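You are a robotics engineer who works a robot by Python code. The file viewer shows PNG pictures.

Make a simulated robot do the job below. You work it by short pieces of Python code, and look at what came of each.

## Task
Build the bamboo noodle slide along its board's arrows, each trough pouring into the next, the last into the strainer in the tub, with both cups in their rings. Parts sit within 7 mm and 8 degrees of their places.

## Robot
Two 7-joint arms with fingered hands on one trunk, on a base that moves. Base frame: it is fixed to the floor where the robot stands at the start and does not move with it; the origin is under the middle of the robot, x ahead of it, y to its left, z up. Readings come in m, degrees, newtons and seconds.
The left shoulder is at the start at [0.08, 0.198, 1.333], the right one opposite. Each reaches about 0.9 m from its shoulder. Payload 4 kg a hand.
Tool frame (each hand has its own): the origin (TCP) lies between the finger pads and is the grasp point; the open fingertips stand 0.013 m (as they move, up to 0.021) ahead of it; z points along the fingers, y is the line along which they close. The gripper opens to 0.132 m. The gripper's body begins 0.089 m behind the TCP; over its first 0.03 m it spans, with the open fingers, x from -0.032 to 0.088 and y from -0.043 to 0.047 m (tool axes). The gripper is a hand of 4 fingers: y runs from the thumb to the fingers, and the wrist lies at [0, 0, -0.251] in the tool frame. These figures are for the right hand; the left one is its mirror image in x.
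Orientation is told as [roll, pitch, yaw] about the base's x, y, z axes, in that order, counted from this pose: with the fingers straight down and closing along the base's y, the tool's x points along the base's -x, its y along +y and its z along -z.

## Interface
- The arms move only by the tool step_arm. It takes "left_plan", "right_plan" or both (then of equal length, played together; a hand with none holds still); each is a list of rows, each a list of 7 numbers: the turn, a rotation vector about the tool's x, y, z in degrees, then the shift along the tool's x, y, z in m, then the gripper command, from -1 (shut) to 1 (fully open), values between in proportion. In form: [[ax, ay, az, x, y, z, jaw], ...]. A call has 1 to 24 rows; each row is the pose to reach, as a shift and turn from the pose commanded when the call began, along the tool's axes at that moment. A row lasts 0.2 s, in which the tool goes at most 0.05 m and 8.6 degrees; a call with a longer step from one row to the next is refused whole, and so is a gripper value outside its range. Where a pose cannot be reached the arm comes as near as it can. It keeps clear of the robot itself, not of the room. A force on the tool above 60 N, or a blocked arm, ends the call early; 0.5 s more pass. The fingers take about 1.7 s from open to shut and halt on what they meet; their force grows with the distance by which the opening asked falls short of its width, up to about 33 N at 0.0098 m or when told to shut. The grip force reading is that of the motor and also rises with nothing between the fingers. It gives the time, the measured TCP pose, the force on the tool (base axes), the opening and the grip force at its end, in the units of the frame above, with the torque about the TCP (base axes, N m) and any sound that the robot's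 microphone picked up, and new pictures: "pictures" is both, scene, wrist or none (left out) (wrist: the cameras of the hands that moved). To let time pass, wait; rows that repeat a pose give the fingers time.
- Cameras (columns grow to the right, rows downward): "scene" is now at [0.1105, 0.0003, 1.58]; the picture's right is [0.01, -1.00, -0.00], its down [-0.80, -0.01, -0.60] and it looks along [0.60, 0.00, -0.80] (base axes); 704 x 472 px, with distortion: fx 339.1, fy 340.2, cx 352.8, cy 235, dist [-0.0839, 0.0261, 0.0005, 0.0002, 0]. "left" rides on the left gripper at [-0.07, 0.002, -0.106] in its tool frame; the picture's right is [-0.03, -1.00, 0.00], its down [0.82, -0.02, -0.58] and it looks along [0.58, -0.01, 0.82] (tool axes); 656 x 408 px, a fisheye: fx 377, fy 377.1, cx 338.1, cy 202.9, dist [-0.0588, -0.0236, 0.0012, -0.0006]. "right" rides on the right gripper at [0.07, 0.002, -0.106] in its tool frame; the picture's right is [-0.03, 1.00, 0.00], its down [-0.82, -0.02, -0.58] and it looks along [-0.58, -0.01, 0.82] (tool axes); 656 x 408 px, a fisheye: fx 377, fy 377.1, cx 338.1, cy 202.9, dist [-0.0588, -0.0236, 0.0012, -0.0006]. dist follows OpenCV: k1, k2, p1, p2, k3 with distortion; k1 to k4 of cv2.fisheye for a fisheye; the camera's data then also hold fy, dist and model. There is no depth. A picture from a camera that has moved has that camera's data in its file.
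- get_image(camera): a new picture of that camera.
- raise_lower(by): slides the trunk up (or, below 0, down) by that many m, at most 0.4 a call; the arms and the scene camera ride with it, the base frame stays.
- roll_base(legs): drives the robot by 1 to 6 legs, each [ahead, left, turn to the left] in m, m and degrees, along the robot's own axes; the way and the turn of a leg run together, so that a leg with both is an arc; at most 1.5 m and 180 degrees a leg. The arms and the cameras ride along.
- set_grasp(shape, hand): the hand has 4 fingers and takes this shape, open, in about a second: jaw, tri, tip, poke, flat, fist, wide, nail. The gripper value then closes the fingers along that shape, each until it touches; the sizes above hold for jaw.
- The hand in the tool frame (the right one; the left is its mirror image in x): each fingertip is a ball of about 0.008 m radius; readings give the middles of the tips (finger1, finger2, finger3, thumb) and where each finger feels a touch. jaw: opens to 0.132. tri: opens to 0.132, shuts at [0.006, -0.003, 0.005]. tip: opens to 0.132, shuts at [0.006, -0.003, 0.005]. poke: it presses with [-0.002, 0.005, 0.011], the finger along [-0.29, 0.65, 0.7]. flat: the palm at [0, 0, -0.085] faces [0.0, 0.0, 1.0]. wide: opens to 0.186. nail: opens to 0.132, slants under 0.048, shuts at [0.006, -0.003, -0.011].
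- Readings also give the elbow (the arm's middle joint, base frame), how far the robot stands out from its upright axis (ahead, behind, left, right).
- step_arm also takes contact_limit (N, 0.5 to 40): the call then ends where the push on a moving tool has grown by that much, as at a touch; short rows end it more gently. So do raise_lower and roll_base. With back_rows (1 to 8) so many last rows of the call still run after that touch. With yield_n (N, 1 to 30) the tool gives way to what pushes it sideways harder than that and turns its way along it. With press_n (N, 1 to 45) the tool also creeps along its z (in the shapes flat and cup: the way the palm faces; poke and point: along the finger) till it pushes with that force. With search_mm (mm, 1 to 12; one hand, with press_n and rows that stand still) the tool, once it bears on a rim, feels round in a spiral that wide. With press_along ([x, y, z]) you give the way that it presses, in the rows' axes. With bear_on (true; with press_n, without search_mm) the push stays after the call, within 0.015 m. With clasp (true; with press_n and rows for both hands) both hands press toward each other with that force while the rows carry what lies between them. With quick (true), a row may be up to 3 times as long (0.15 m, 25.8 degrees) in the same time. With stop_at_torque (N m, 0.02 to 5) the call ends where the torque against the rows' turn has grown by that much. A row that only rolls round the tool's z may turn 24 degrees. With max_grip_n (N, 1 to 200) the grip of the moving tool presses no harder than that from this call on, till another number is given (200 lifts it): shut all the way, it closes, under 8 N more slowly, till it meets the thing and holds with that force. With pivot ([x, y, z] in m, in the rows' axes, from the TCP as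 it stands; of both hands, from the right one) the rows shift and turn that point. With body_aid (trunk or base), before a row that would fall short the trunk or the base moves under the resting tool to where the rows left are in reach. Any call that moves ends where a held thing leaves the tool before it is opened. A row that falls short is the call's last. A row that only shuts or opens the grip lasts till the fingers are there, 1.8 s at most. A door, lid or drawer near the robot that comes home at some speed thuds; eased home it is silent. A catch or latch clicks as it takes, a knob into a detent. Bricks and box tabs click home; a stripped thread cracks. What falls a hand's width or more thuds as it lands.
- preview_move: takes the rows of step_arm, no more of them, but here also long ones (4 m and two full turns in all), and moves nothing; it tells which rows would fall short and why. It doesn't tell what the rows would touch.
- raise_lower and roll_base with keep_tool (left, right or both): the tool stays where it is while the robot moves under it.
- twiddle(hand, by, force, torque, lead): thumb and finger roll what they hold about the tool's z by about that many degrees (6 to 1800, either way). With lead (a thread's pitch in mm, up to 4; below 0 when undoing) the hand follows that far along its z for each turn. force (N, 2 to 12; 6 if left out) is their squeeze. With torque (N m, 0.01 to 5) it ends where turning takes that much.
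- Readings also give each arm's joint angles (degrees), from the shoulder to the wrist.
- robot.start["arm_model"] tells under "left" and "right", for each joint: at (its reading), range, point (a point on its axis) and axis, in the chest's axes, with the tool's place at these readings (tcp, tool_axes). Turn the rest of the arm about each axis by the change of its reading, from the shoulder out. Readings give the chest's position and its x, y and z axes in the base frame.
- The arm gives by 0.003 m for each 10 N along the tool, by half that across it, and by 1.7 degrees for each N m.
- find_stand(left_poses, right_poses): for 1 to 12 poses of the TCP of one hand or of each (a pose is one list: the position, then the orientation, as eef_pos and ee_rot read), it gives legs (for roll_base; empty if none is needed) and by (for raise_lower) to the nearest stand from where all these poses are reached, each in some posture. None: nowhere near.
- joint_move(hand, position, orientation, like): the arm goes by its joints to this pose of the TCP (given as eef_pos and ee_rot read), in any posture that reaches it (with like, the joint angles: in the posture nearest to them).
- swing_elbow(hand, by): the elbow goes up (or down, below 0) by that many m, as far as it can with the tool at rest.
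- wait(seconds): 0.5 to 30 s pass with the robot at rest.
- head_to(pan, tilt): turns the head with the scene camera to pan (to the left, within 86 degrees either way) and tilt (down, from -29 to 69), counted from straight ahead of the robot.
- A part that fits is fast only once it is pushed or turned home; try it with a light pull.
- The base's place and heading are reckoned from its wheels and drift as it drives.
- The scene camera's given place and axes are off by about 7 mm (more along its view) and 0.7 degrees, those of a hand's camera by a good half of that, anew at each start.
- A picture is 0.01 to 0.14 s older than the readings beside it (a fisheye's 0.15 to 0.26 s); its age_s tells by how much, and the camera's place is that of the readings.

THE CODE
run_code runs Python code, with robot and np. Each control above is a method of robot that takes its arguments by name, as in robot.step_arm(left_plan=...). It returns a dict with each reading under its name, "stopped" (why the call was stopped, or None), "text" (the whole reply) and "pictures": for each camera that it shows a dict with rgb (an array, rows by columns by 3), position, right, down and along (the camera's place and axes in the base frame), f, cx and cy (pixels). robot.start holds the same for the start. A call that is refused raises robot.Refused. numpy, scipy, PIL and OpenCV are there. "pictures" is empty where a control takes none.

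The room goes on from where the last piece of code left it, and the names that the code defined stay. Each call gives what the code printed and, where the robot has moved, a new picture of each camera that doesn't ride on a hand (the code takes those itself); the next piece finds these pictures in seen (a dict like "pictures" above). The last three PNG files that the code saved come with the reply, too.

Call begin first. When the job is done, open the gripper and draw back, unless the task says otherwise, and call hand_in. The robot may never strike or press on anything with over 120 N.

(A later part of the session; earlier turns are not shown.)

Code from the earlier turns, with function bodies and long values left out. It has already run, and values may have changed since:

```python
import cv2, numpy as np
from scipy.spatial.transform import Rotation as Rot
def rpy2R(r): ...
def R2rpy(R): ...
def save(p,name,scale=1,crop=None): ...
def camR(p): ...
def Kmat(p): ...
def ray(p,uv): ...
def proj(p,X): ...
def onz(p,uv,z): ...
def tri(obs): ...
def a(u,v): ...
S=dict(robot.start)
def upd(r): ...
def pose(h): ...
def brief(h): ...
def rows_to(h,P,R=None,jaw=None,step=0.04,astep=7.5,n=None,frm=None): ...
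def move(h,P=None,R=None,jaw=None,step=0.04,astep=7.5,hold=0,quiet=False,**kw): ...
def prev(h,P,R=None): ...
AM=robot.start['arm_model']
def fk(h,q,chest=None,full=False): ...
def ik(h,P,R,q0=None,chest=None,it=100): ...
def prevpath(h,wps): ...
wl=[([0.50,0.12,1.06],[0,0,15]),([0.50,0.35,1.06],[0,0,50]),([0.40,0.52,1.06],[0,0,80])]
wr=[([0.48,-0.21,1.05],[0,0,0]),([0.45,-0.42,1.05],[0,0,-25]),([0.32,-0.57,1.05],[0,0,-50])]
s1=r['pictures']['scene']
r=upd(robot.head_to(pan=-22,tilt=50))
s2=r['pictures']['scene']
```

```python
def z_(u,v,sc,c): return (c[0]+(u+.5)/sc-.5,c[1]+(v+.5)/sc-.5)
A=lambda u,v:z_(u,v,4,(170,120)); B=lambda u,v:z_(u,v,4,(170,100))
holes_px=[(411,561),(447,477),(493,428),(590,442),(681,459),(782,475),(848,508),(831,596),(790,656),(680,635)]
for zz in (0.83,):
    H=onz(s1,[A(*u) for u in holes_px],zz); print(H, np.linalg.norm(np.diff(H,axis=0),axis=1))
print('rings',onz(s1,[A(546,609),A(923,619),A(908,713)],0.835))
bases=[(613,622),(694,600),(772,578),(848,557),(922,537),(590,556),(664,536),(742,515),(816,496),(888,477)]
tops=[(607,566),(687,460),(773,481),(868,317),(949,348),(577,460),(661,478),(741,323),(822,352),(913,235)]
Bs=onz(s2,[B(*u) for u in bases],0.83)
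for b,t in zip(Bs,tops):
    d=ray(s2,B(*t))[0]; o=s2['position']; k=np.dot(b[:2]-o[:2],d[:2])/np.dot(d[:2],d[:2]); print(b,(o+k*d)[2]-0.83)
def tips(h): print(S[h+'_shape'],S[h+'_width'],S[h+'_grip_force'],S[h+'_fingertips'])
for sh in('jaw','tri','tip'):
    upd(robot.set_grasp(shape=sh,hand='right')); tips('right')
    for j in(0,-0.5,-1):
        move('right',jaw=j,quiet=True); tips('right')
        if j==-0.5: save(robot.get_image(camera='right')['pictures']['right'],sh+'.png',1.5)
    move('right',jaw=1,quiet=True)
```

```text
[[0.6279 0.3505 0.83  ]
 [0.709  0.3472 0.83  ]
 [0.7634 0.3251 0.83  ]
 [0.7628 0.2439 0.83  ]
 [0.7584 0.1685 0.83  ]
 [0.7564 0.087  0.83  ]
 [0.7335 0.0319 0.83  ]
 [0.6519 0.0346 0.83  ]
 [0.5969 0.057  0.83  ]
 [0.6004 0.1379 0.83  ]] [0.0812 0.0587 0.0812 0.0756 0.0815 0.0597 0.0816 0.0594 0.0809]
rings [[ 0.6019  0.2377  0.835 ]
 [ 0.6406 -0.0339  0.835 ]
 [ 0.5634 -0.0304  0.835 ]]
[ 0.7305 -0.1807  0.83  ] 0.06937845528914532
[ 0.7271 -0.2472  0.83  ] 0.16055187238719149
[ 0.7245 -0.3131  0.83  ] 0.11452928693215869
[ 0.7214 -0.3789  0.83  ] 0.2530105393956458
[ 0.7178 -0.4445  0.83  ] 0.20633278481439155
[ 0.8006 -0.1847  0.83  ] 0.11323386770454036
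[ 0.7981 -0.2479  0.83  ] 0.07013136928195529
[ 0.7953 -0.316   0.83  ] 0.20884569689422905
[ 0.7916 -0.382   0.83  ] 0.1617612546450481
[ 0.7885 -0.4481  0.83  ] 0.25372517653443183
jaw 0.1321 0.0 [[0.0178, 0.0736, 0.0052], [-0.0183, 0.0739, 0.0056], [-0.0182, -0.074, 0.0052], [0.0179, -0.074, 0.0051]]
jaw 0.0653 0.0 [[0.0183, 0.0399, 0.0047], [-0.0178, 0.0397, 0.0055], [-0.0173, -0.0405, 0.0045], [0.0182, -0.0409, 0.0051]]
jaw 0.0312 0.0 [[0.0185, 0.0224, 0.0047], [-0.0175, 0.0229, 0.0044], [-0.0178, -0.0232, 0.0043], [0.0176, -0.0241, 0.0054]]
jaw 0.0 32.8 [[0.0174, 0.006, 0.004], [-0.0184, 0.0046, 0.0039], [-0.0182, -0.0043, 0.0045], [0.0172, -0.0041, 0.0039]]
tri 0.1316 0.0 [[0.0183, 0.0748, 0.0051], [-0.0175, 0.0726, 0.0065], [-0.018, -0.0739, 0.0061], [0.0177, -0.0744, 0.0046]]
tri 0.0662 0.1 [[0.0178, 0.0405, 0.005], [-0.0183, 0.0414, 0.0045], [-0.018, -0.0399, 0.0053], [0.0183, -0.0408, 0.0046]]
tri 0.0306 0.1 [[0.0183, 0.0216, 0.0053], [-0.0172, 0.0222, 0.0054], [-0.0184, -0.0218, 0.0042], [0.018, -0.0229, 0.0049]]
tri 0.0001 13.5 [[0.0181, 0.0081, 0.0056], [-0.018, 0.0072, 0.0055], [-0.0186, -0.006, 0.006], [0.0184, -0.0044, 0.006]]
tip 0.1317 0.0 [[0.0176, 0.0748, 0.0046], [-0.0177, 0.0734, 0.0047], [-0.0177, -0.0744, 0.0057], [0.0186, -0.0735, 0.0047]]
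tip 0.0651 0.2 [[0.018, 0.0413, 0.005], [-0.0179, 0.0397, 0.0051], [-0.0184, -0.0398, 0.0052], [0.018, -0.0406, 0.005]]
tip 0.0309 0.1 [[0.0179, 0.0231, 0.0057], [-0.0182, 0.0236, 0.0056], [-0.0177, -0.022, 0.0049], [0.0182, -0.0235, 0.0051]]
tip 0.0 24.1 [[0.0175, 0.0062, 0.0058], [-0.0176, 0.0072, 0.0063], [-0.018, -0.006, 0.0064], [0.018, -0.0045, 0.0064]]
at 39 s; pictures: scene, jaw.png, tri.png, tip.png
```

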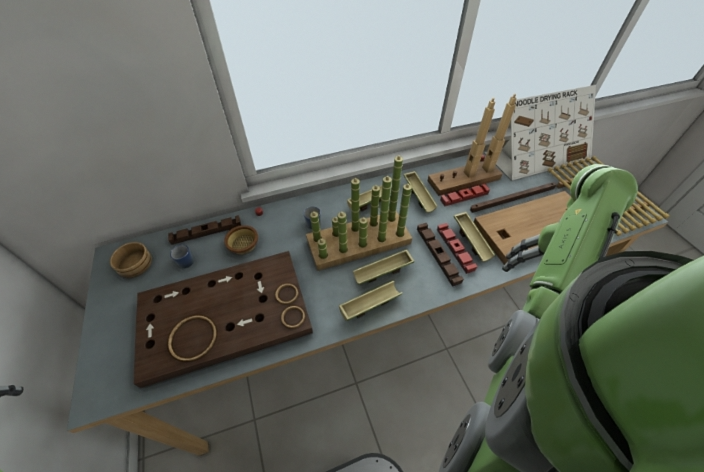

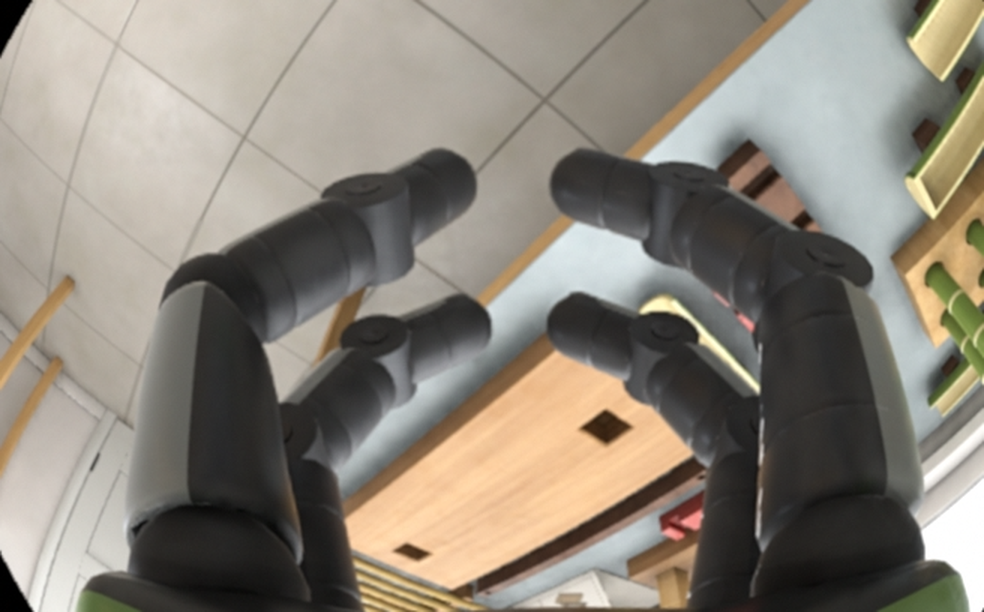

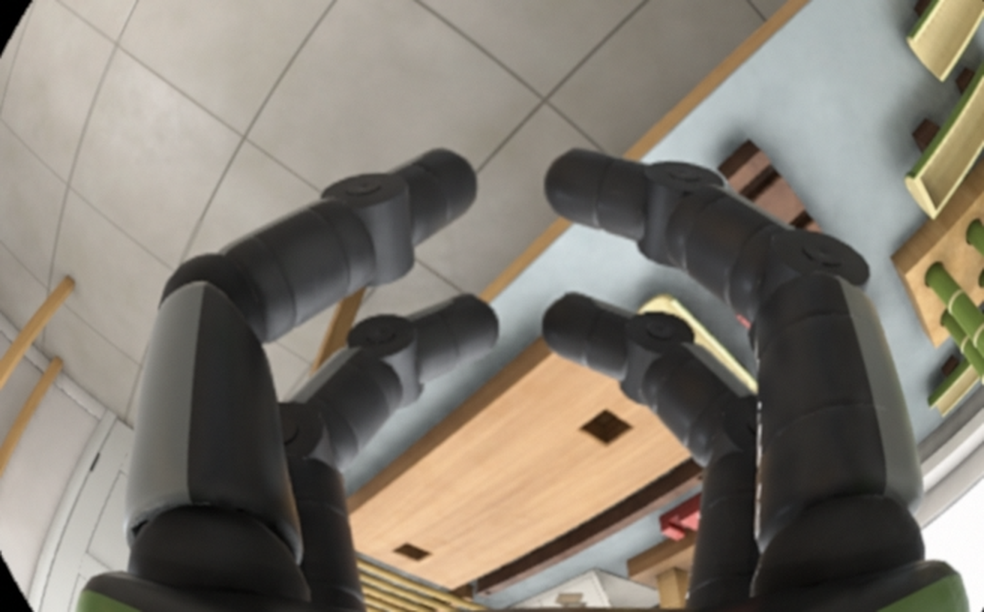

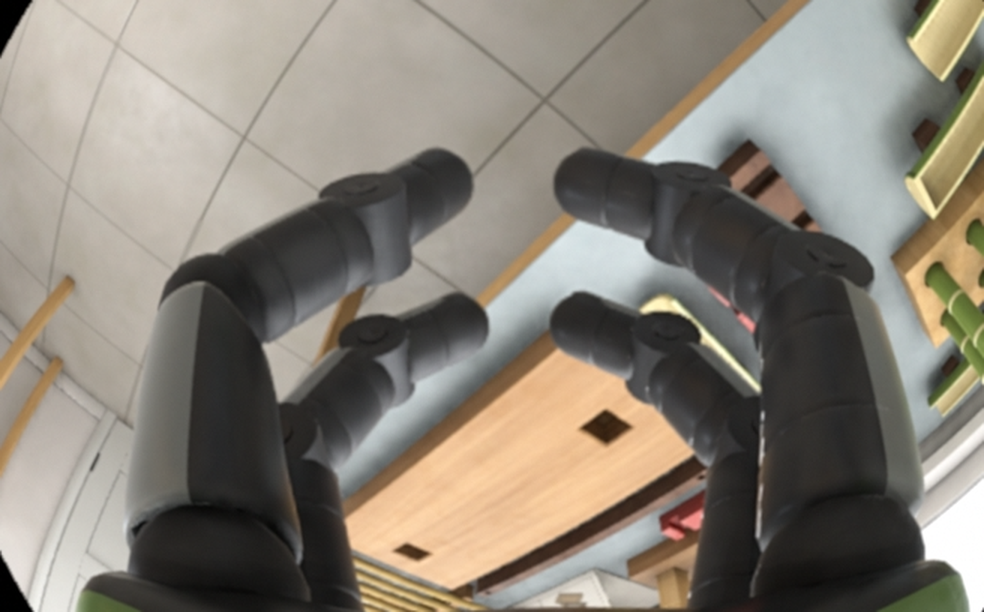

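```python
upd(robot.set_grasp(shape='jaw',hand='right'))
move('left',[0.46,0.36,1.08],[0,0,150])
r=upd(robot.roll_base(legs=[[0.2,0.1,0]])); print(r['text'])
r=upd(robot.head_to(pan=0,tilt=60))
```

```text
left pos [0.4568, 0.3599, 1.0829] rot [0.2, 0.3, 149.7] F [-0.4, -1.0, 0.5] T [0.01, 0.01, 0.0] w 0.1316 g 0.0 q [23.8, -16.7, 81.6, 50.9, 113.8, 155.7, -30.5] stop None
t: 45.3
left_eef_pos: [0.656, 0.4585, 1.0853]
left_ee_rot: [0.2, 0.3, 149.3]
left_ft_force: [-1.2, -0.4, -0.4]
left_ft_torque: [0.02, 0.03, -0.01]
left_width: 0.1316
left_grip_force: 0.0
left_shape: jaw
left_fingertips: [[-0.0178, 0.074, 0.0051], [0.0182, 0.0743, 0.0041], [0.0174, -0.0732, 0.0042], [-0.0178, -0.0736, 0.0049]]
left_joint angles: [23.8, -16.8, 82.4, 50.4, 113.4, 156.1, -31.0]
left_elbow: [0.386, 0.3448, 1.2351]
right_eef_pos: [0.5155, -0.4725, 1.0545]
right_ee_rot: [-0.5, -0.2, -50.3]
right_ft_force: [-0.1, 0.4, 0.4]
right_ft_torque: [0.01, 0.01, 0.0]
right_width: 0.1322
right_grip_force: 0.1
right_shape: jaw
right_fingertips: [[0.0177, 0.0725, 0.0061], [-0.0183, 0.0729, 0.0053], [-0.0182, -0.0735, 0.0067], [0.0176, -0.0743, 0.0048]]
right_joint angles: [56.8, -6.9, 70.7, 48.7, 120.5, 146.7, 24.0]
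right_elbow: [0.3521, -0.2208, 1.2252]
trunk travel left (down, up): [-0.842, -0.002]
robot x, y, heading: [0.1958, 0.1009, -0.2]
stands out: [0.524, 0.275, 0.447, 0.643]
chest position: [0.1983, 0.0982, 1.4326]
chest axes: [[1.0, -0.0054, -0.003], [0.0054, 1.0, -0.0002], [0.003, 0.0002, 1.0]]
head pan, tilt: [-21.9, 49.9]
at 47 s; pictures: scene
```

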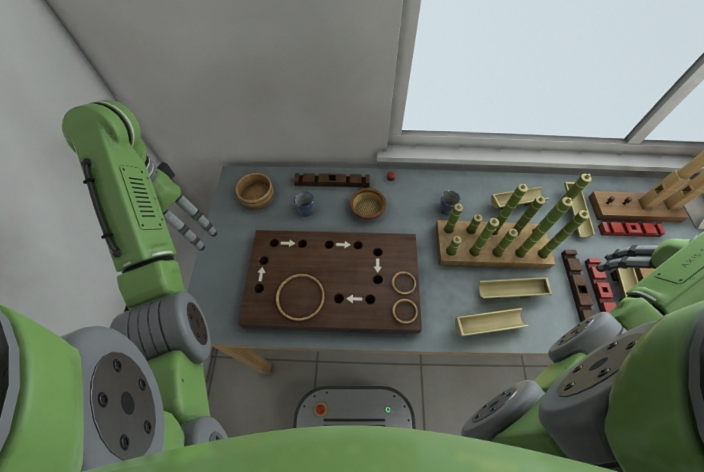

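```python
PICS=[]
def snap(cam,wait=True):
    if wait: upd(robot.wait(seconds=0.5))
    p=robot.get_image(camera=cam)['pictures'][cam]; p['cam']=cam
    if cam!='scene': p['tcp']=pose(cam); p['q']=list(S[cam+'_joint angles'])
    p['base']=list(S['robot x, y, heading']); p['id']=len(PICS); PICS.append(p); return p
def ok(h,P,R):
    if np.array(R).shape==(3,): R=rpy2R(R)
    r=robot.preview_move(**{h+'_plan':rows_to(h,P,R,n=6)}); t=r['text'].split('\n')[0]
    if 'every row is in reach' in t: return True
    print('NOT OK',h,P,t); return False
def go(h,P,R=None,**kw):
    if R is None: R=pose(h)[1]
    if ok(h,P,R): return move(h,P,R,**kw)
    raise RuntimeError('unreachable')
def grid(ps,name,cols=2,scale=1):
    ims=[p['rgb'] if isinstance(p,dict) else p for p in ps]
    hh=max(i.shape[0] for i in ims); ww=max(i.shape[1] for i in ims)
    rows=(len(ims)+cols-1)//cols; G=np.zeros((rows*hh,cols*ww,3),np.uint8)
    for k,i in enumerate(ims): G[k//cols*hh:k//cols*hh+i.shape[0],k%cols*ww:k%cols*ww+i.shape[1]]=i
    save(G,name,scale)
sc1=snap('scene')
calL=[]
for P,R in [([0.60,0.22,1.04],[0,0,180]),([0.62,0.10,1.0],[0,0,150]),([0.70,0.05,1.02],[0,0,90]),([0.80,0.15,1.04],[0,-20,10]),([0.76,0.27,1.02],[0,-25,-10]),([0.72,0.22,1.0],[0,-30,0])]:
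    if ok('left',P,R):
        move('left',P,R); calL.append(snap('left'))
grid(calL,'a.png')
```

```text
left pos [0.6007, 0.2168, 1.0397] rot [-0.4, 0.0, -179.7] F [0.3, -0.2, 0.2] T [0.0, -0.03, 0.0] w 0.1316 g 0.1 q [-13.3, -38.4, 82.3, 69.3, 118.7, 149.1, 42.7] stop None
left pos [0.62, 0.1031, 1.0001] rot [-0.1, -0.1, 150.0] F [0.6, 0.5, 0.4] T [-0.02, -0.03, -0.02] w 0.1316 g 0.0 q [-28.8, -20.4, 69.1, 59.5, 127.1, 138.5, 36.3] stop None
left pos [0.7001, 0.0503, 1.0201] rot [0.2, -0.3, 90.0] F [-0.2, -0.2, -0.2] T [0.0, 0.0, -0.02] w 0.1316 g 0.1 q [-29.7, 4.3, 65.9, 32.1, 133.8, 128.6, -16.2] stop None
left pos [0.7998, 0.149, 1.0389] rot [-0.1, -20.3, 10.0] F [-0.1, 0.1, 0.3] T [-0.02, 0.03, 0.01] w 0.1316 g 0.1 q [-19.8, -4.2, 75.0, 32.0, 138.3, 102.4, -92.4] stop None
left pos [0.7616, 0.2715, 1.0192] rot [-0.5, -24.7, -10.1] F [-1.6, 0.7, 0.8] T [-0.02, 0.0, -0.04] w 0.1316 g 0.1 q [0.1, -29.8, 85.5, 46.6, 156.9, 93.1, -127.8] stop None
left pos [0.7207, 0.2207, 1.0018] rot [0.1, -30.6, 0.0] F [0.0, -0.3, 0.3] T [0.03, 0.03, -0.02] w 0.1316 g 0.0 q [-13.0, -44.1, 83.4, 62.1, 148.3, 85.1, -100.9] stop None
at 63 s; pictures: scene, a.png
```

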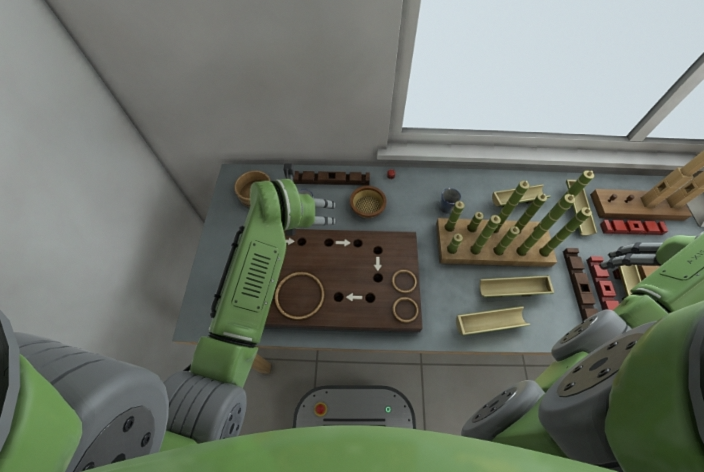

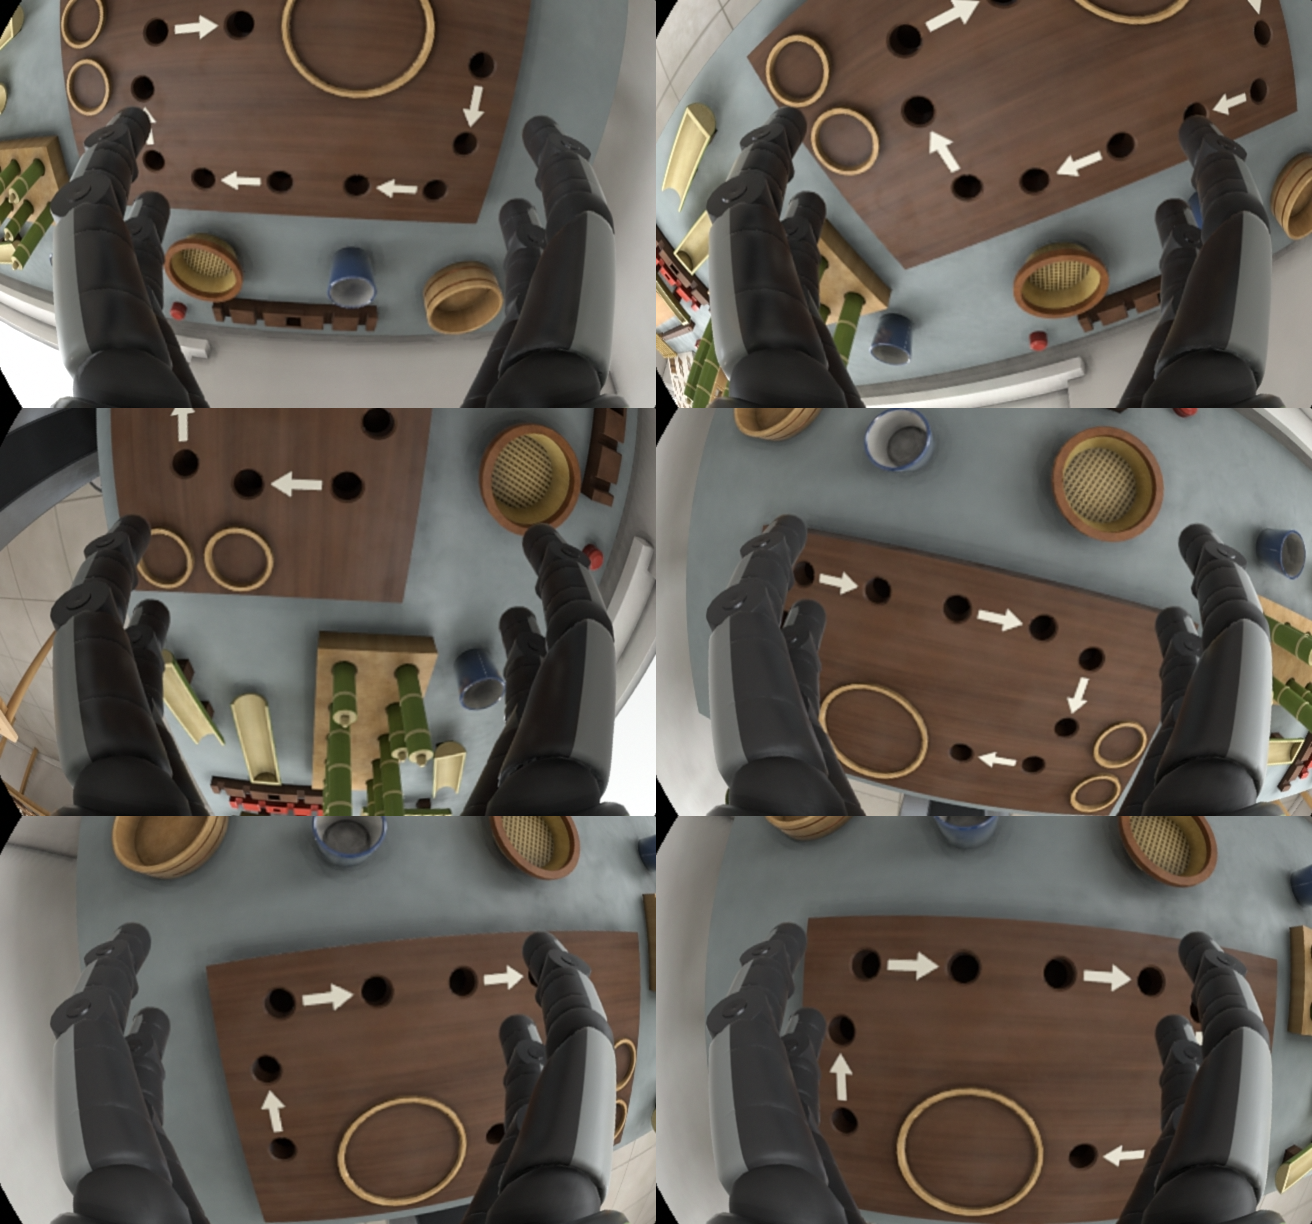

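```python
def ortho(p,x0,x1,y0,y1,z,res=0.0005):
    # image: up = +x, left = +y
    xs=np.arange(x1,x0,-res); ys=np.arange(y1,y0,-res); X,Y=np.meshgrid(xs,ys,indexing='ij')
    uv=proj(p,np.stack([X.ravel(),Y.ravel(),np.full(X.size,z)],1)).astype(np.float32).reshape(*X.shape,2)
    return cv2.remap(p['rgb'],uv[...,0],uv[...,1],cv2.INTER_CUBIC)
print(tri([(calL[0],(239,24)),(calL[2],(185,463-408)),(calL[3],(961-656,752-408)),(calL[5],(1083-656,1155-816))]))
print(tri([(calL[0],(155,31)),(calL[1],(904-656,39)),(calL[2],(185,463-408)),(calL[3],(1033-656,764-408))]))
print(tri([(calL[0],(356,185)),(calL[3],(878-656,589-408)),(calL[4],(376,991-816)),(calL[5],(963-656,968-816))]))
grid([ortho(p,0.52,0.82,-0.08,0.42,0.83,0.0007) for p in calL],'a.png')
save(calL[2],'b.png',5,(150,0,420,120))
save(calL[2],'c.png',5,(150,210,520,408))
```

```text
(array([0.5743, 0.1155, 0.8285]), [[-16.2, 3.0], [2.2, -60.8], [20.3, 5.3], [17.8, 1.6]])
(array([0.5692, 0.0547, 0.8279]), [[7.1, -1.3], [1.4, 1.7], [1.1, 5.9], [0.4, 3.3]])
(array([0.7394, 0.2409, 0.8262]), [[3.1, 2.3], [5.2, 1.3], [-2.8, 1.5], [1.0, 0.3]])
at 63 s; pictures: a.png, b.png, c.png
```

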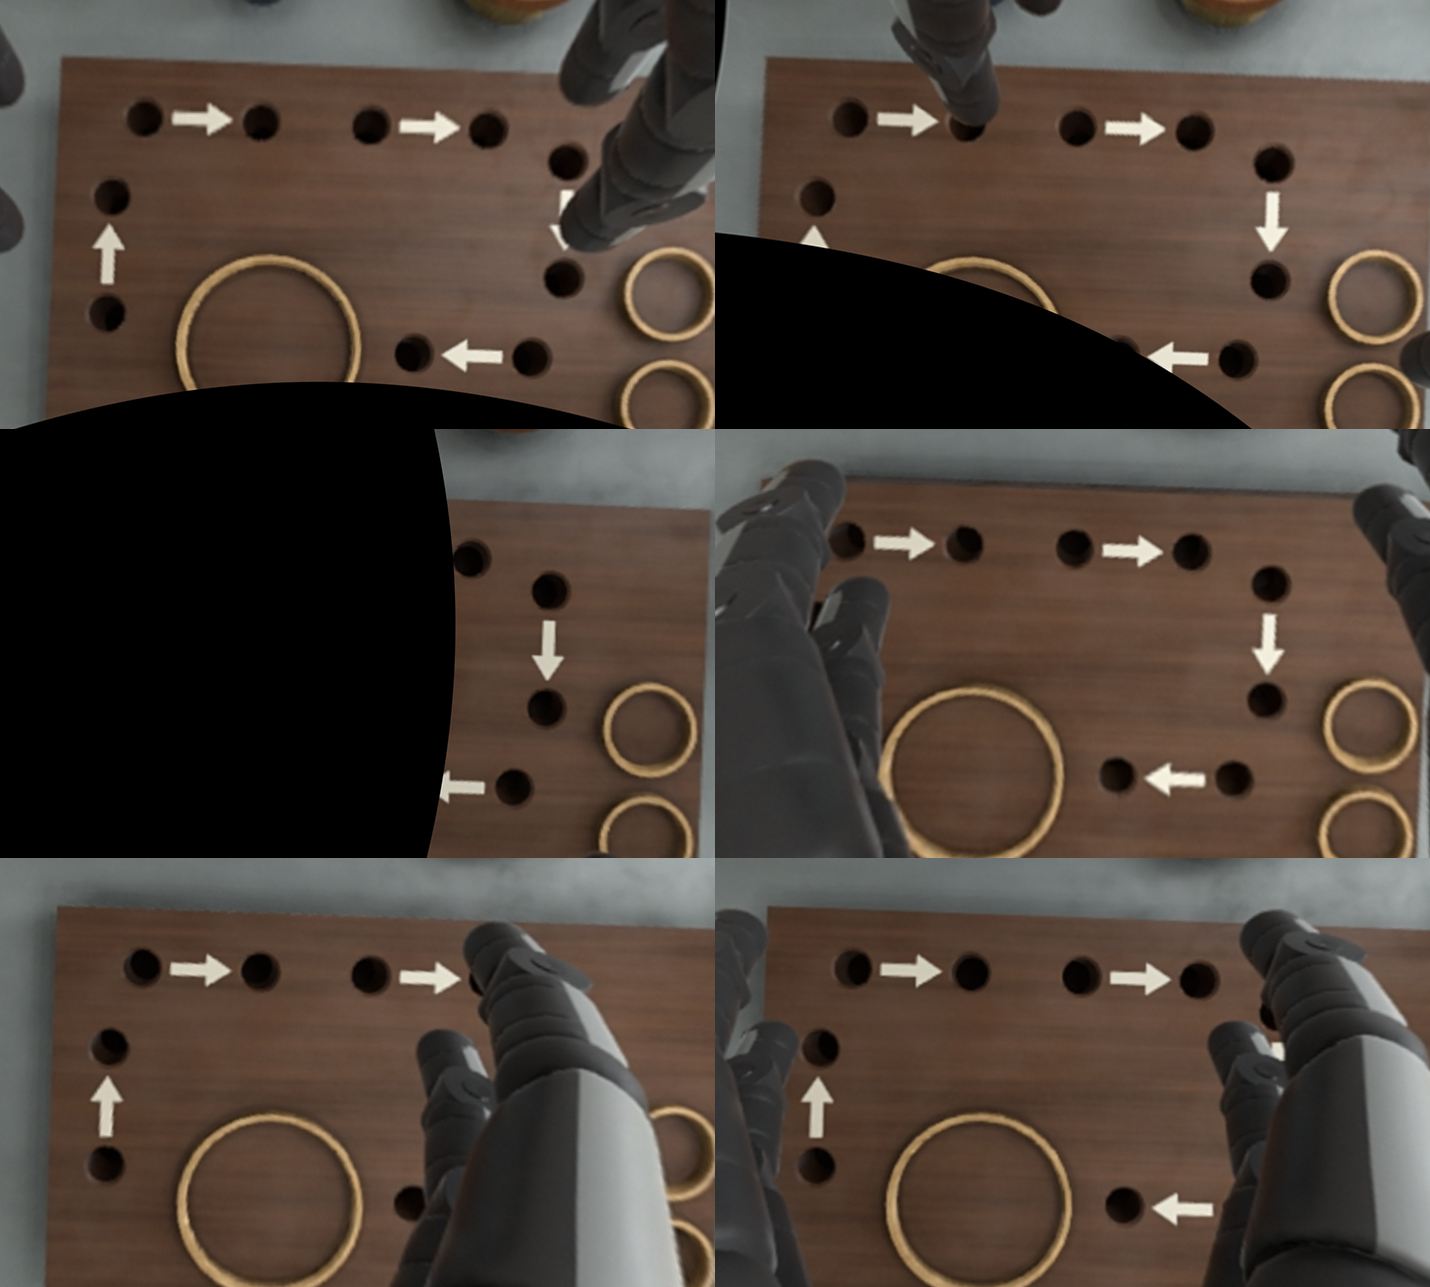

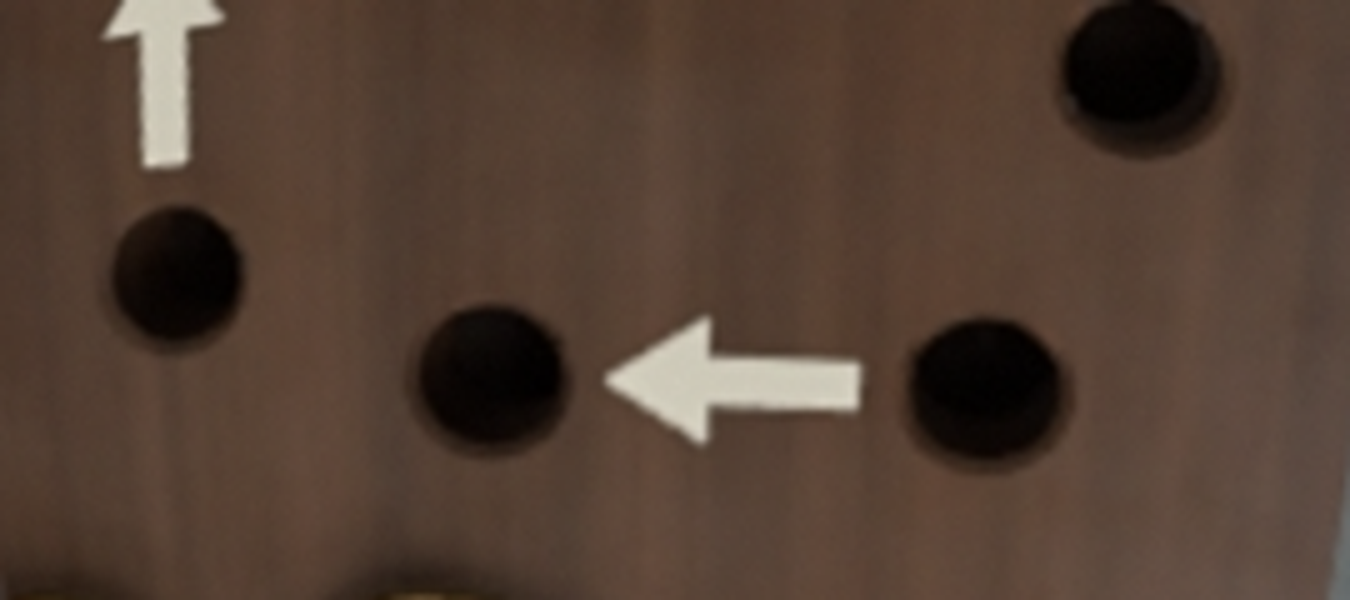

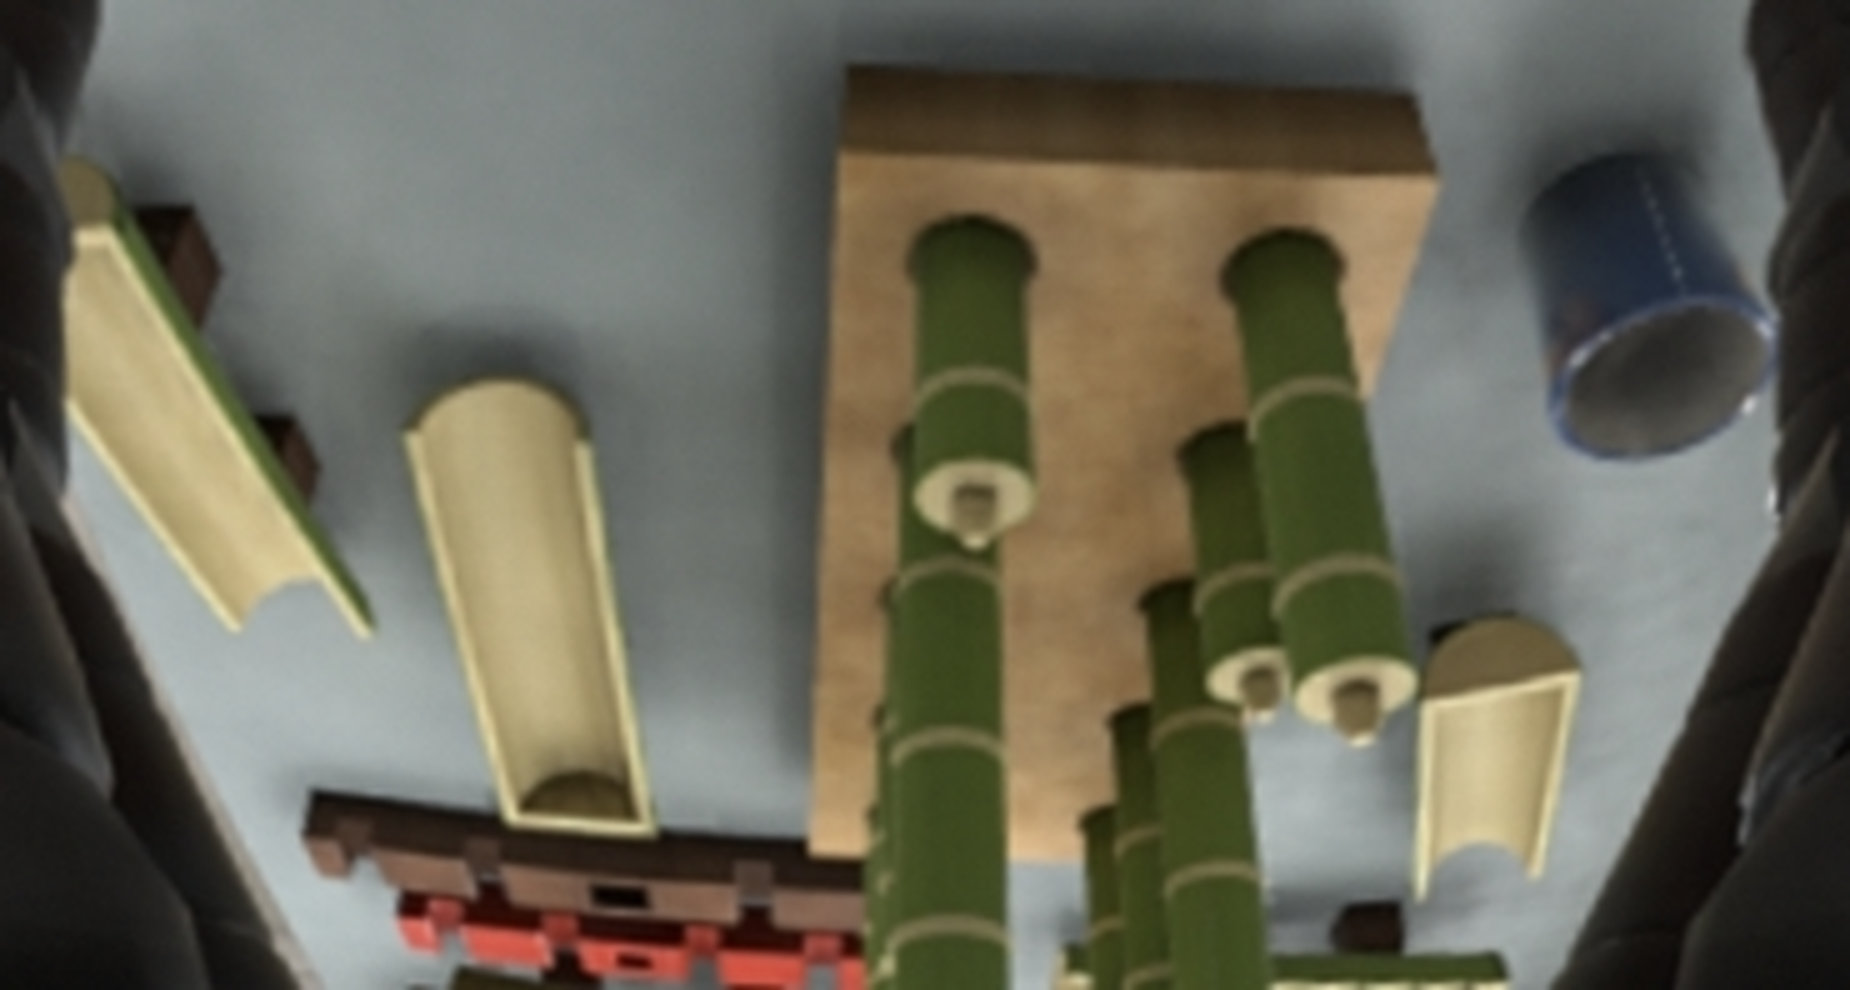

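```python
move('left',[0.66,0.42,1.10],[0,-10,90])
calR=[]
for P,R in [([0.58,-0.33,1.06],[0,0,-10]),([0.58,-0.16,1.02],[0,0,0]),([0.62,0.04,1.0],[0,0,20]),([0.62,0.15,1.02],[0,0,10]),([0.68,0.10,1.02],[0,0,90]),([0.78,0.12,1.03],[0,-20,0])]:
    if ok('right',P,R):
        move('right',P,R); calR.append(snap('right'))
grid(calR,'a.png')
```

```text
left pos [0.6582, 0.4177, 1.102] rot [0.2, -10.1, 90.0] F [0.5, 0.0, 0.6] T [-0.01, 0.0, 0.03] w 0.1316 g 0.1 q [12.1, -23.0, 94.2, 47.1, 101.3, 156.8, -84.4] stop None
right pos [0.5794, -0.3294, 1.0607] rot [-0.1, 0.2, -9.7] F [0.0, -0.2, -0.3] T [-0.02, -0.02, -0.04] w 0.1322 g 0.0 q [36.8, -27.5, 91.4, 50.5, 116.3, 152.2, -1.2] stop None
right pos [0.5789, -0.2201, 1.0323] rot [-0.6, 0.0, -3.6] F [0.5, -0.2, -0.9] T [0.01, 0.0, 0.0] w 0.1322 g 0.1 q [20.8, -41.6, 86.8, 69.1, 116.4, 151.4, 9.2] stop stopped in row 5 (right hand): the arm was blocked (arm near the robot's body); the commanded pose is now the measured one
right pos [0.6205, 0.0402, 1.0012] rot [-0.2, 0.0, 20.1] F [-0.2, 0.3, 0.4] T [0.02, 0.0, -0.02] w 0.1322 g 0.1 q [-22.4, -25.5, 72.9, 64.9, 120.5, 146.8, 32.7] stop None
right pos [0.6204, 0.1502, 1.0213] rot [0.2, 0.2, 10.2] F [1.2, 0.8, -0.2] T [-0.01, -0.01, -0.02] w 0.1322 g 0.0 q [-36.0, -9.2, 65.1, 58.5, 116.6, 152.1, 52.0] stop None
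right pos [0.6804, 0.0989, 1.02] rot [0.1, -0.1, 89.8] F [-1.3, -0.3, -0.1] T [-0.02, -0.04, 0.02] w 0.1322 g 0.1 q [-26.4, -7.1, 74.6, 39.8, 128.5, 136.6, -25.3] stop None
right pos [0.7794, 0.1215, 1.0291] rot [-0.2, -20.2, 0.0] F [0.1, 0.2, 0.7] T [0.01, 0.03, -0.02] w 0.1322 g 0.0 q [-28.1, 7.2, 46.1, 60.6, 130.7, 117.8, 75.8] stop None
at 82 s; pictures: scene, a.png
```

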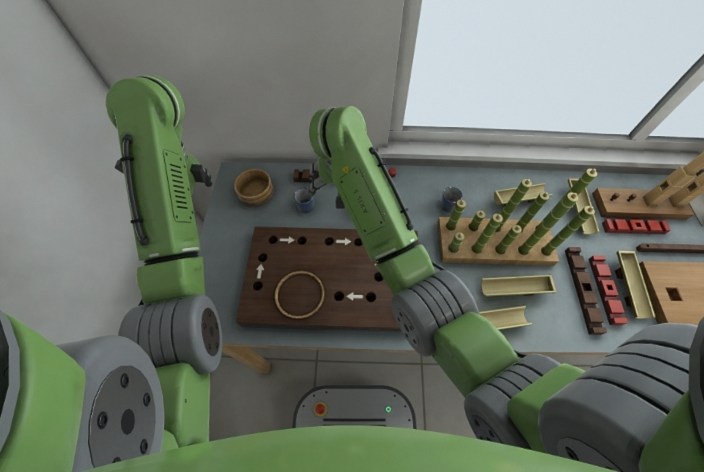

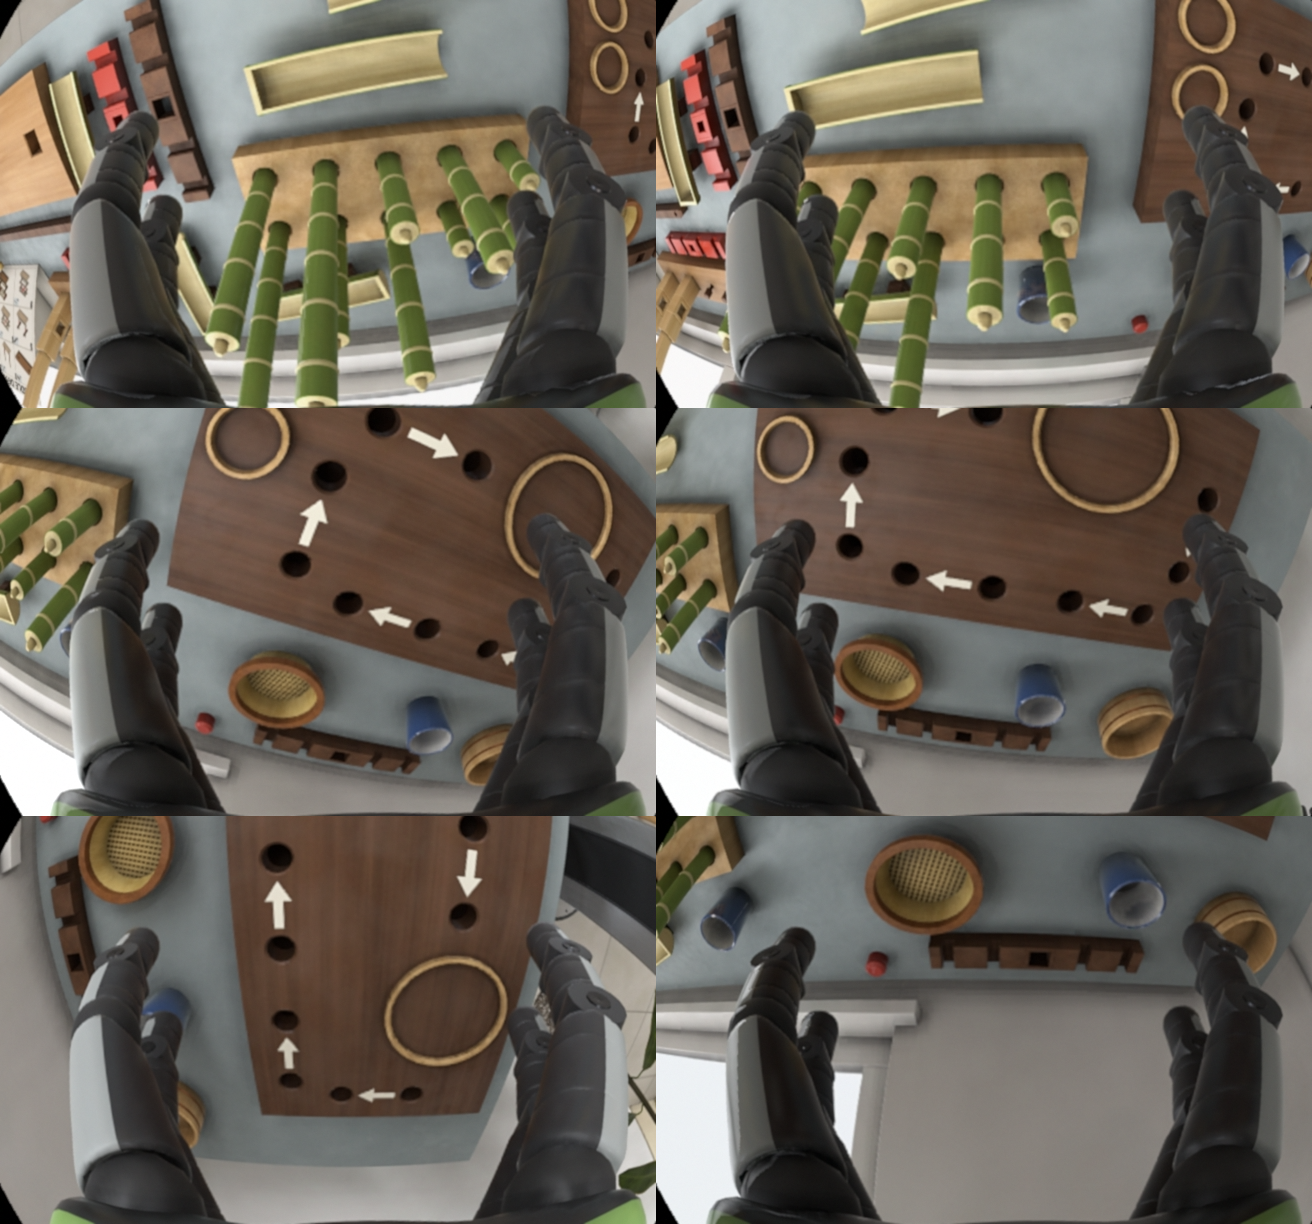

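```python
def side(yaw,al=0,h='right'):
    # tool pointing along azimuth yaw, pitched down by al, camera on top
    a_,b=np.radians(yaw),np.radians(al)
    z=np.array([np.cos(a_)*np.cos(b),np.sin(a_)*np.cos(b),-np.sin(b)])
    up=np.array([np.cos(a_)*np.sin(b),np.sin(a_)*np.sin(b),np.cos(b)])
    x=up if h=='right' else -up
    return np.stack([x,np.cross(z,x),z],1)
move('left',[0.62,0.52,1.10],[0,-10,90])
for P,R in [([0.76,0.12,1.03],[0,-10,100]),([0.76,0.14,1.03],side(0,65)),([0.72,0.12,1.0],side(20,45)),([0.68,0.10,0.97],side(30,20)),([0.70,0.18,0.97],side(45,10))]:
    if ok('right',P,R):
        move('right',P,R); calR.append(snap('right'))
grid(calR[6:],'a.png')
```

```text
left pos [0.6211, 0.5199, 1.1006] rot [-0.1, -10.1, 90.0] F [-0.1, 0.0, -0.1] T [-0.01, 0.0, 0.04] w 0.1316 g 0.1 q [27.9, -22.6, 89.7, 53.1, 105.5, 153.5, -96.9] stop None
right pos [0.7612, 0.1186, 1.0319] rot [0.0, -10.0, 100.0] F [0.2, 0.3, 0.0] T [-0.01, 0.02, -0.03] w 0.1322 g 0.2 q [-19.8, 16.4, 55.4, 33.6, 143.0, 130.1, -35.1] stop None
right pos [0.7583, 0.1392, 1.0306] rot [-0.2, 25.3, -180.1] F [-0.4, 0.1, 0.2] T [-0.02, -0.03, 0.01] w 0.1322 g 0.0 q [-32.6, -8.0, 69.9, 45.0, 134.8, 102.8, -91.2] stop None
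right pos [0.7194, 0.1215, 0.9993] rot [0.4, 44.8, -159.9] F [0.3, 0.4, -0.6] T [0.01, 0.01, -0.04] w 0.1322 g 0.0 q [-30.2, -36.3, 65.5, 72.2, 153.1, 67.3, -96.9] stop None
NOT OK right [0.68, 0.1, 0.97] right hand would fall short: row 4, 5, 6 (row 4: joint 5 at its end (1 is at the shoulder); short by 0.011 m and 5.0 degrees; another posture of the arm reaches the last pose; with body_aid the robot looks for a place from which the rows are in reach)
NOT OK right [0.7, 0.18, 0.97] right hand would fall short: row 2, 3, 4, 5, 6 (row 2: joint 5 at its end (1 is at the shoulder); short by 0.004 m and 3.0 degrees; another posture of the arm reaches the last pose; with body_aid the robot looks for a place from which the rows are in reach)
at 93 s; pictures: scene, a.png
```

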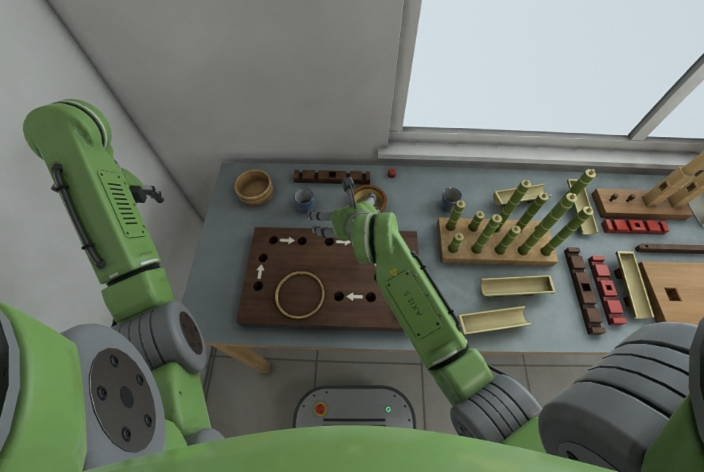

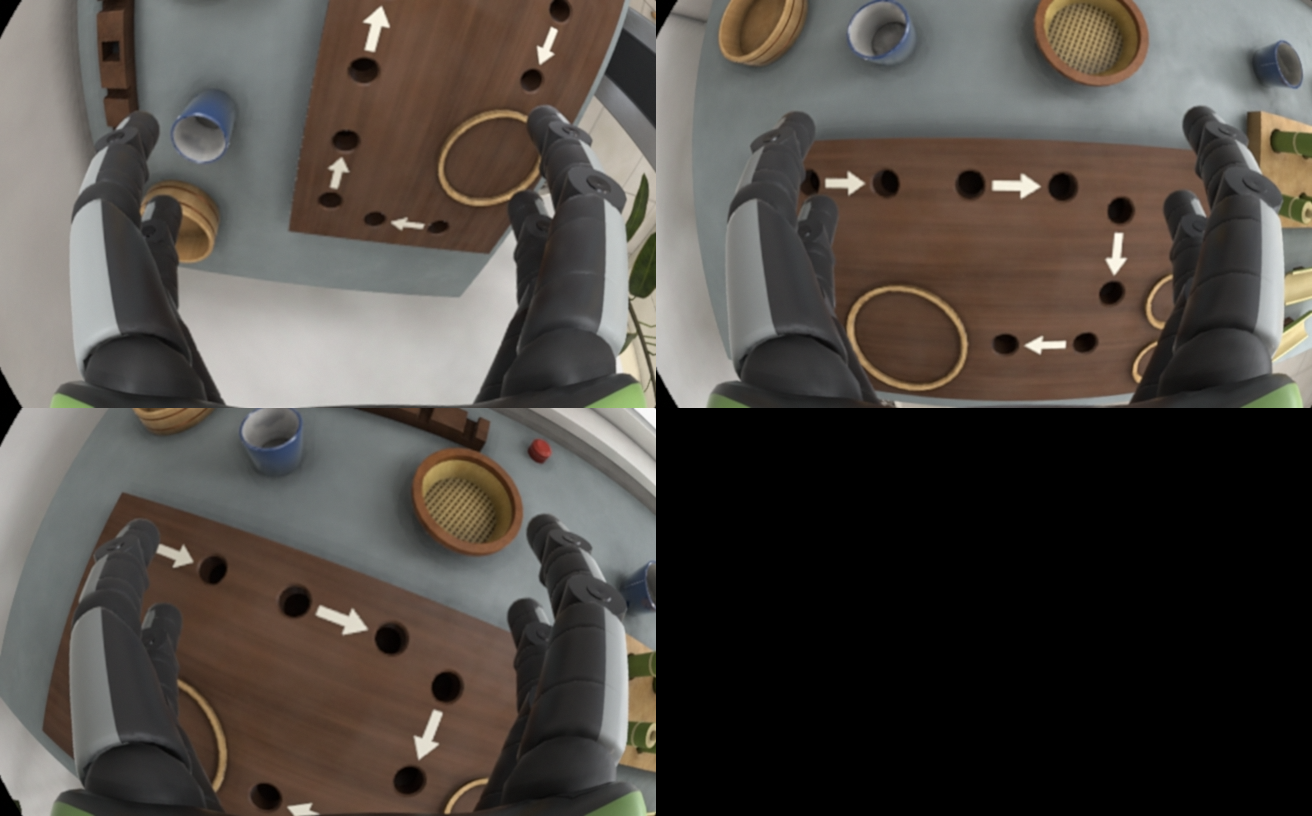

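```python
from scipy import ndimage as ndi
from scipy.optimize import least_squares
hp=np.array([(107,313),(112,196),(145,118),(261,122),(371,126),(488,129),(568,161),(564,279),(531,357),(413,354)])
H0=np.c_[0.82-hp[:,1]*0.0007-0.003,0.42-hp[:,0]*0.0007-0.003]
ZB=0.828
def patch(p,c,z,half,res):
    n=int(round(half/res)); g=np.arange(-n,n+1)*res; X,Y=np.meshgrid(c[0]+g,c[1]+g,indexing='ij')
    P3=np.stack([X.ravel(),Y.ravel(),np.full(X.size,z)],1)
    uv=proj(p,P3).astype(np.float32).reshape(*X.shape,2)
    hh,ww=p['rgb'].shape[:2]
    valid=(uv[...,0]>1)&(uv[...,0]<ww-2)&(uv[...,1]>1)&(uv[...,1]<hh-2)&(((P3-p['position'])@p['along']).reshape(X.shape)>0)
    return cv2.remap(p['rgb'].astype(np.float32),uv[...,0],uv[...,1],cv2.INTER_CUBIC),valid,g
def isbrown(im): return (im[...,0]>im[...,2]*1.22+2)&(im[...,0]>im[...,1]*1.12)&(im[...,0]>35)
def det_arrow(p,c,z):
    im,valid,g=patch(p,c,z,0.036,0.0003); L=im.mean(2)
    top=np.percentile(L[np.hypot(*np.meshgrid(g,g))<0.02],93)
    if top<120: return None
    br=isbrown(im)
    if br.sum()<1000: return None
    bg=np.median(L[br]); m=(L>(top+bg)/2)&valid; lab,n=ndi.label(m)
    best=None
    for k in range(1,n+1):
        mm=lab==k; ar=mm.sum()*0.09
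        if not 380<ar<600: continue
        ring=ndi.binary_dilation(mm,iterations=9)&~ndi.binary_dilation(mm,iterations=6)
        if valid[ring].mean()<0.99 or br[ring].mean()<0.88: continue
        d=ndi.binary_dilation(mm,iterations=6); w=np.clip((L-bg)/(top-bg),0.2,0.8)-0.2; w=w*d
        ci=np.array(ndi.center_of_mass(w)); best=np.array(c)+g[0]+ci*0.0003
    return best
def det_hole(p,c,z,dbg=False):
    im,valid,g=patch(p,c,z,0.03,0.0003); L=im[...,0]; br=isbrown(im)
    if br.sum()<3000: return None
    bg=np.median(L[br]); dark=ndi.binary_opening((L<0.55*bg)&valid,iterations=3); lab,n=ndi.label(dark); cc=None
    for k in range(1,n+1):
        mm=lab==k; ar=mm.sum()*0.09; ci=np.array(ndi.center_of_mass(mm))
        if 280<ar<640 and np.linalg.norm(ci-100)<45: cc=ci
    if cc is None: return None
    for it in range(2):
        an=np.linspace(0,2*np.pi,60,endpoint=False); rr=np.arange(0.008,0.0185,0.0001)/0.0003
        I=cc[0]+np.outer(np.cos(an),rr); J=cc[1]+np.outer(np.sin(an),rr)
        pr_=ndi.map_coordinates(L,[I,J],order=1,mode='nearest'); vb=ndi.map_coordinates((br&valid).astype(float),[I,J],order=0,mode='nearest')
        pts=[]
        for k in range(60):
            o=pr_[k,78:95].mean()
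            if vb[k,78:95].mean()<0.9 or abs(o/bg-1)>0.3: continue
            lo=pr_[k,:60].min()
            below=np.where(pr_[k,:80]<0.72*o)[0]
            if len(below)==0: continue
            pts.append((I[k,below[-1]],J[k,below[-1]]))
        if len(pts)<44: return None
        pts=np.array(pts); f=least_squares(lambda v:np.hypot(*(pts-v[:2]).T)-v[2],np.r_[cc,42],loss='soft_l1',f_scale=0.7); cc=f.x[:2]
    if dbg: print('r',f.x[2]*0.3,'rms',np.std(f.fun)*0.3)
    return np.array(c)+g[0]+cc*0.0003
F0=np.r_[H0,(H0[0::2]+H0[1::2])/2]   # 10 holes + 5 arrows
def detect(p,F,z):
    out={}
    for k,c in enumerate(F):
        uv=proj(p,[*c,z])[0]
        if not(0<uv[0]<p['rgb'].shape[1] and 0<uv[1]<p['rgb'].shape[0]): continue
        r=(det_hole if k<10 else det_arrow)(p,c,z)
        if r is not None: out[k]=proj(p,[*r,z])[0]
    return out
for p in calL+calR+[sc1]:
    p['det']=detect(p,F0,ZB); print(p['id'],p['cam'],list(p['det']))
for k in range(10): det_hole(calL[0],F0[k],ZB,True)
```

```text
1 left [0, 1, 2, 3, 4, 5, 6, 7, 8, 9, 10, 11, 12, 14]
2 left [1, 2, 4, 5, 6, 7, 8, 11, 12, 13]
3 left [13]
4 left [3, 4, 5, 6, 8, 9, 11, 12, 13, 14]
5 left [0, 1, 2, 3, 4, 10, 11, 12]
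6 left [0, 1, 2, 3, 4, 5, 9, 10, 11, 12, 14]
7 right []
8 right [14]
9 right [3, 4, 5, 6, 7, 9, 12, 13, 14]
10 right [0, 1, 2, 3, 4, 5, 6, 7, 11, 12, 13]
11 right [0, 1, 2, 3, 4, 5, 9, 10, 11, 12, 14]
12 right []
13 right [0, 1, 2, 3, 4, 9, 10, 11, 12, 14]
14 right [3, 4, 5, 6, 7, 8, 9, 11, 12, 13, 14]
15 right [3, 4, 5, 6, 7, 9, 11, 12, 13]
0 scene []
r 13.09369390398654 rms 0.3735339731347726
r 12.97445530227524 rms 0.3315699073350999
r 13.023434470153088 rms 0.2989953441232803
r 13.195799966891038 rms 0.3174134499351166
r 13.632814393203095 rms 0.40079317916047724
r 13.743728348377601 rms 0.42614105558056237
r 13.86550782330976 rms 0.4939543759104844
r 14.2438231479747 rms 0.2703954910471077
r 14.013862526027625 rms 0.17359876324290885
r 13.754742222159448 rms 0.2935347455809139
at 93 s; pictures: none, as the robot has not moved
```

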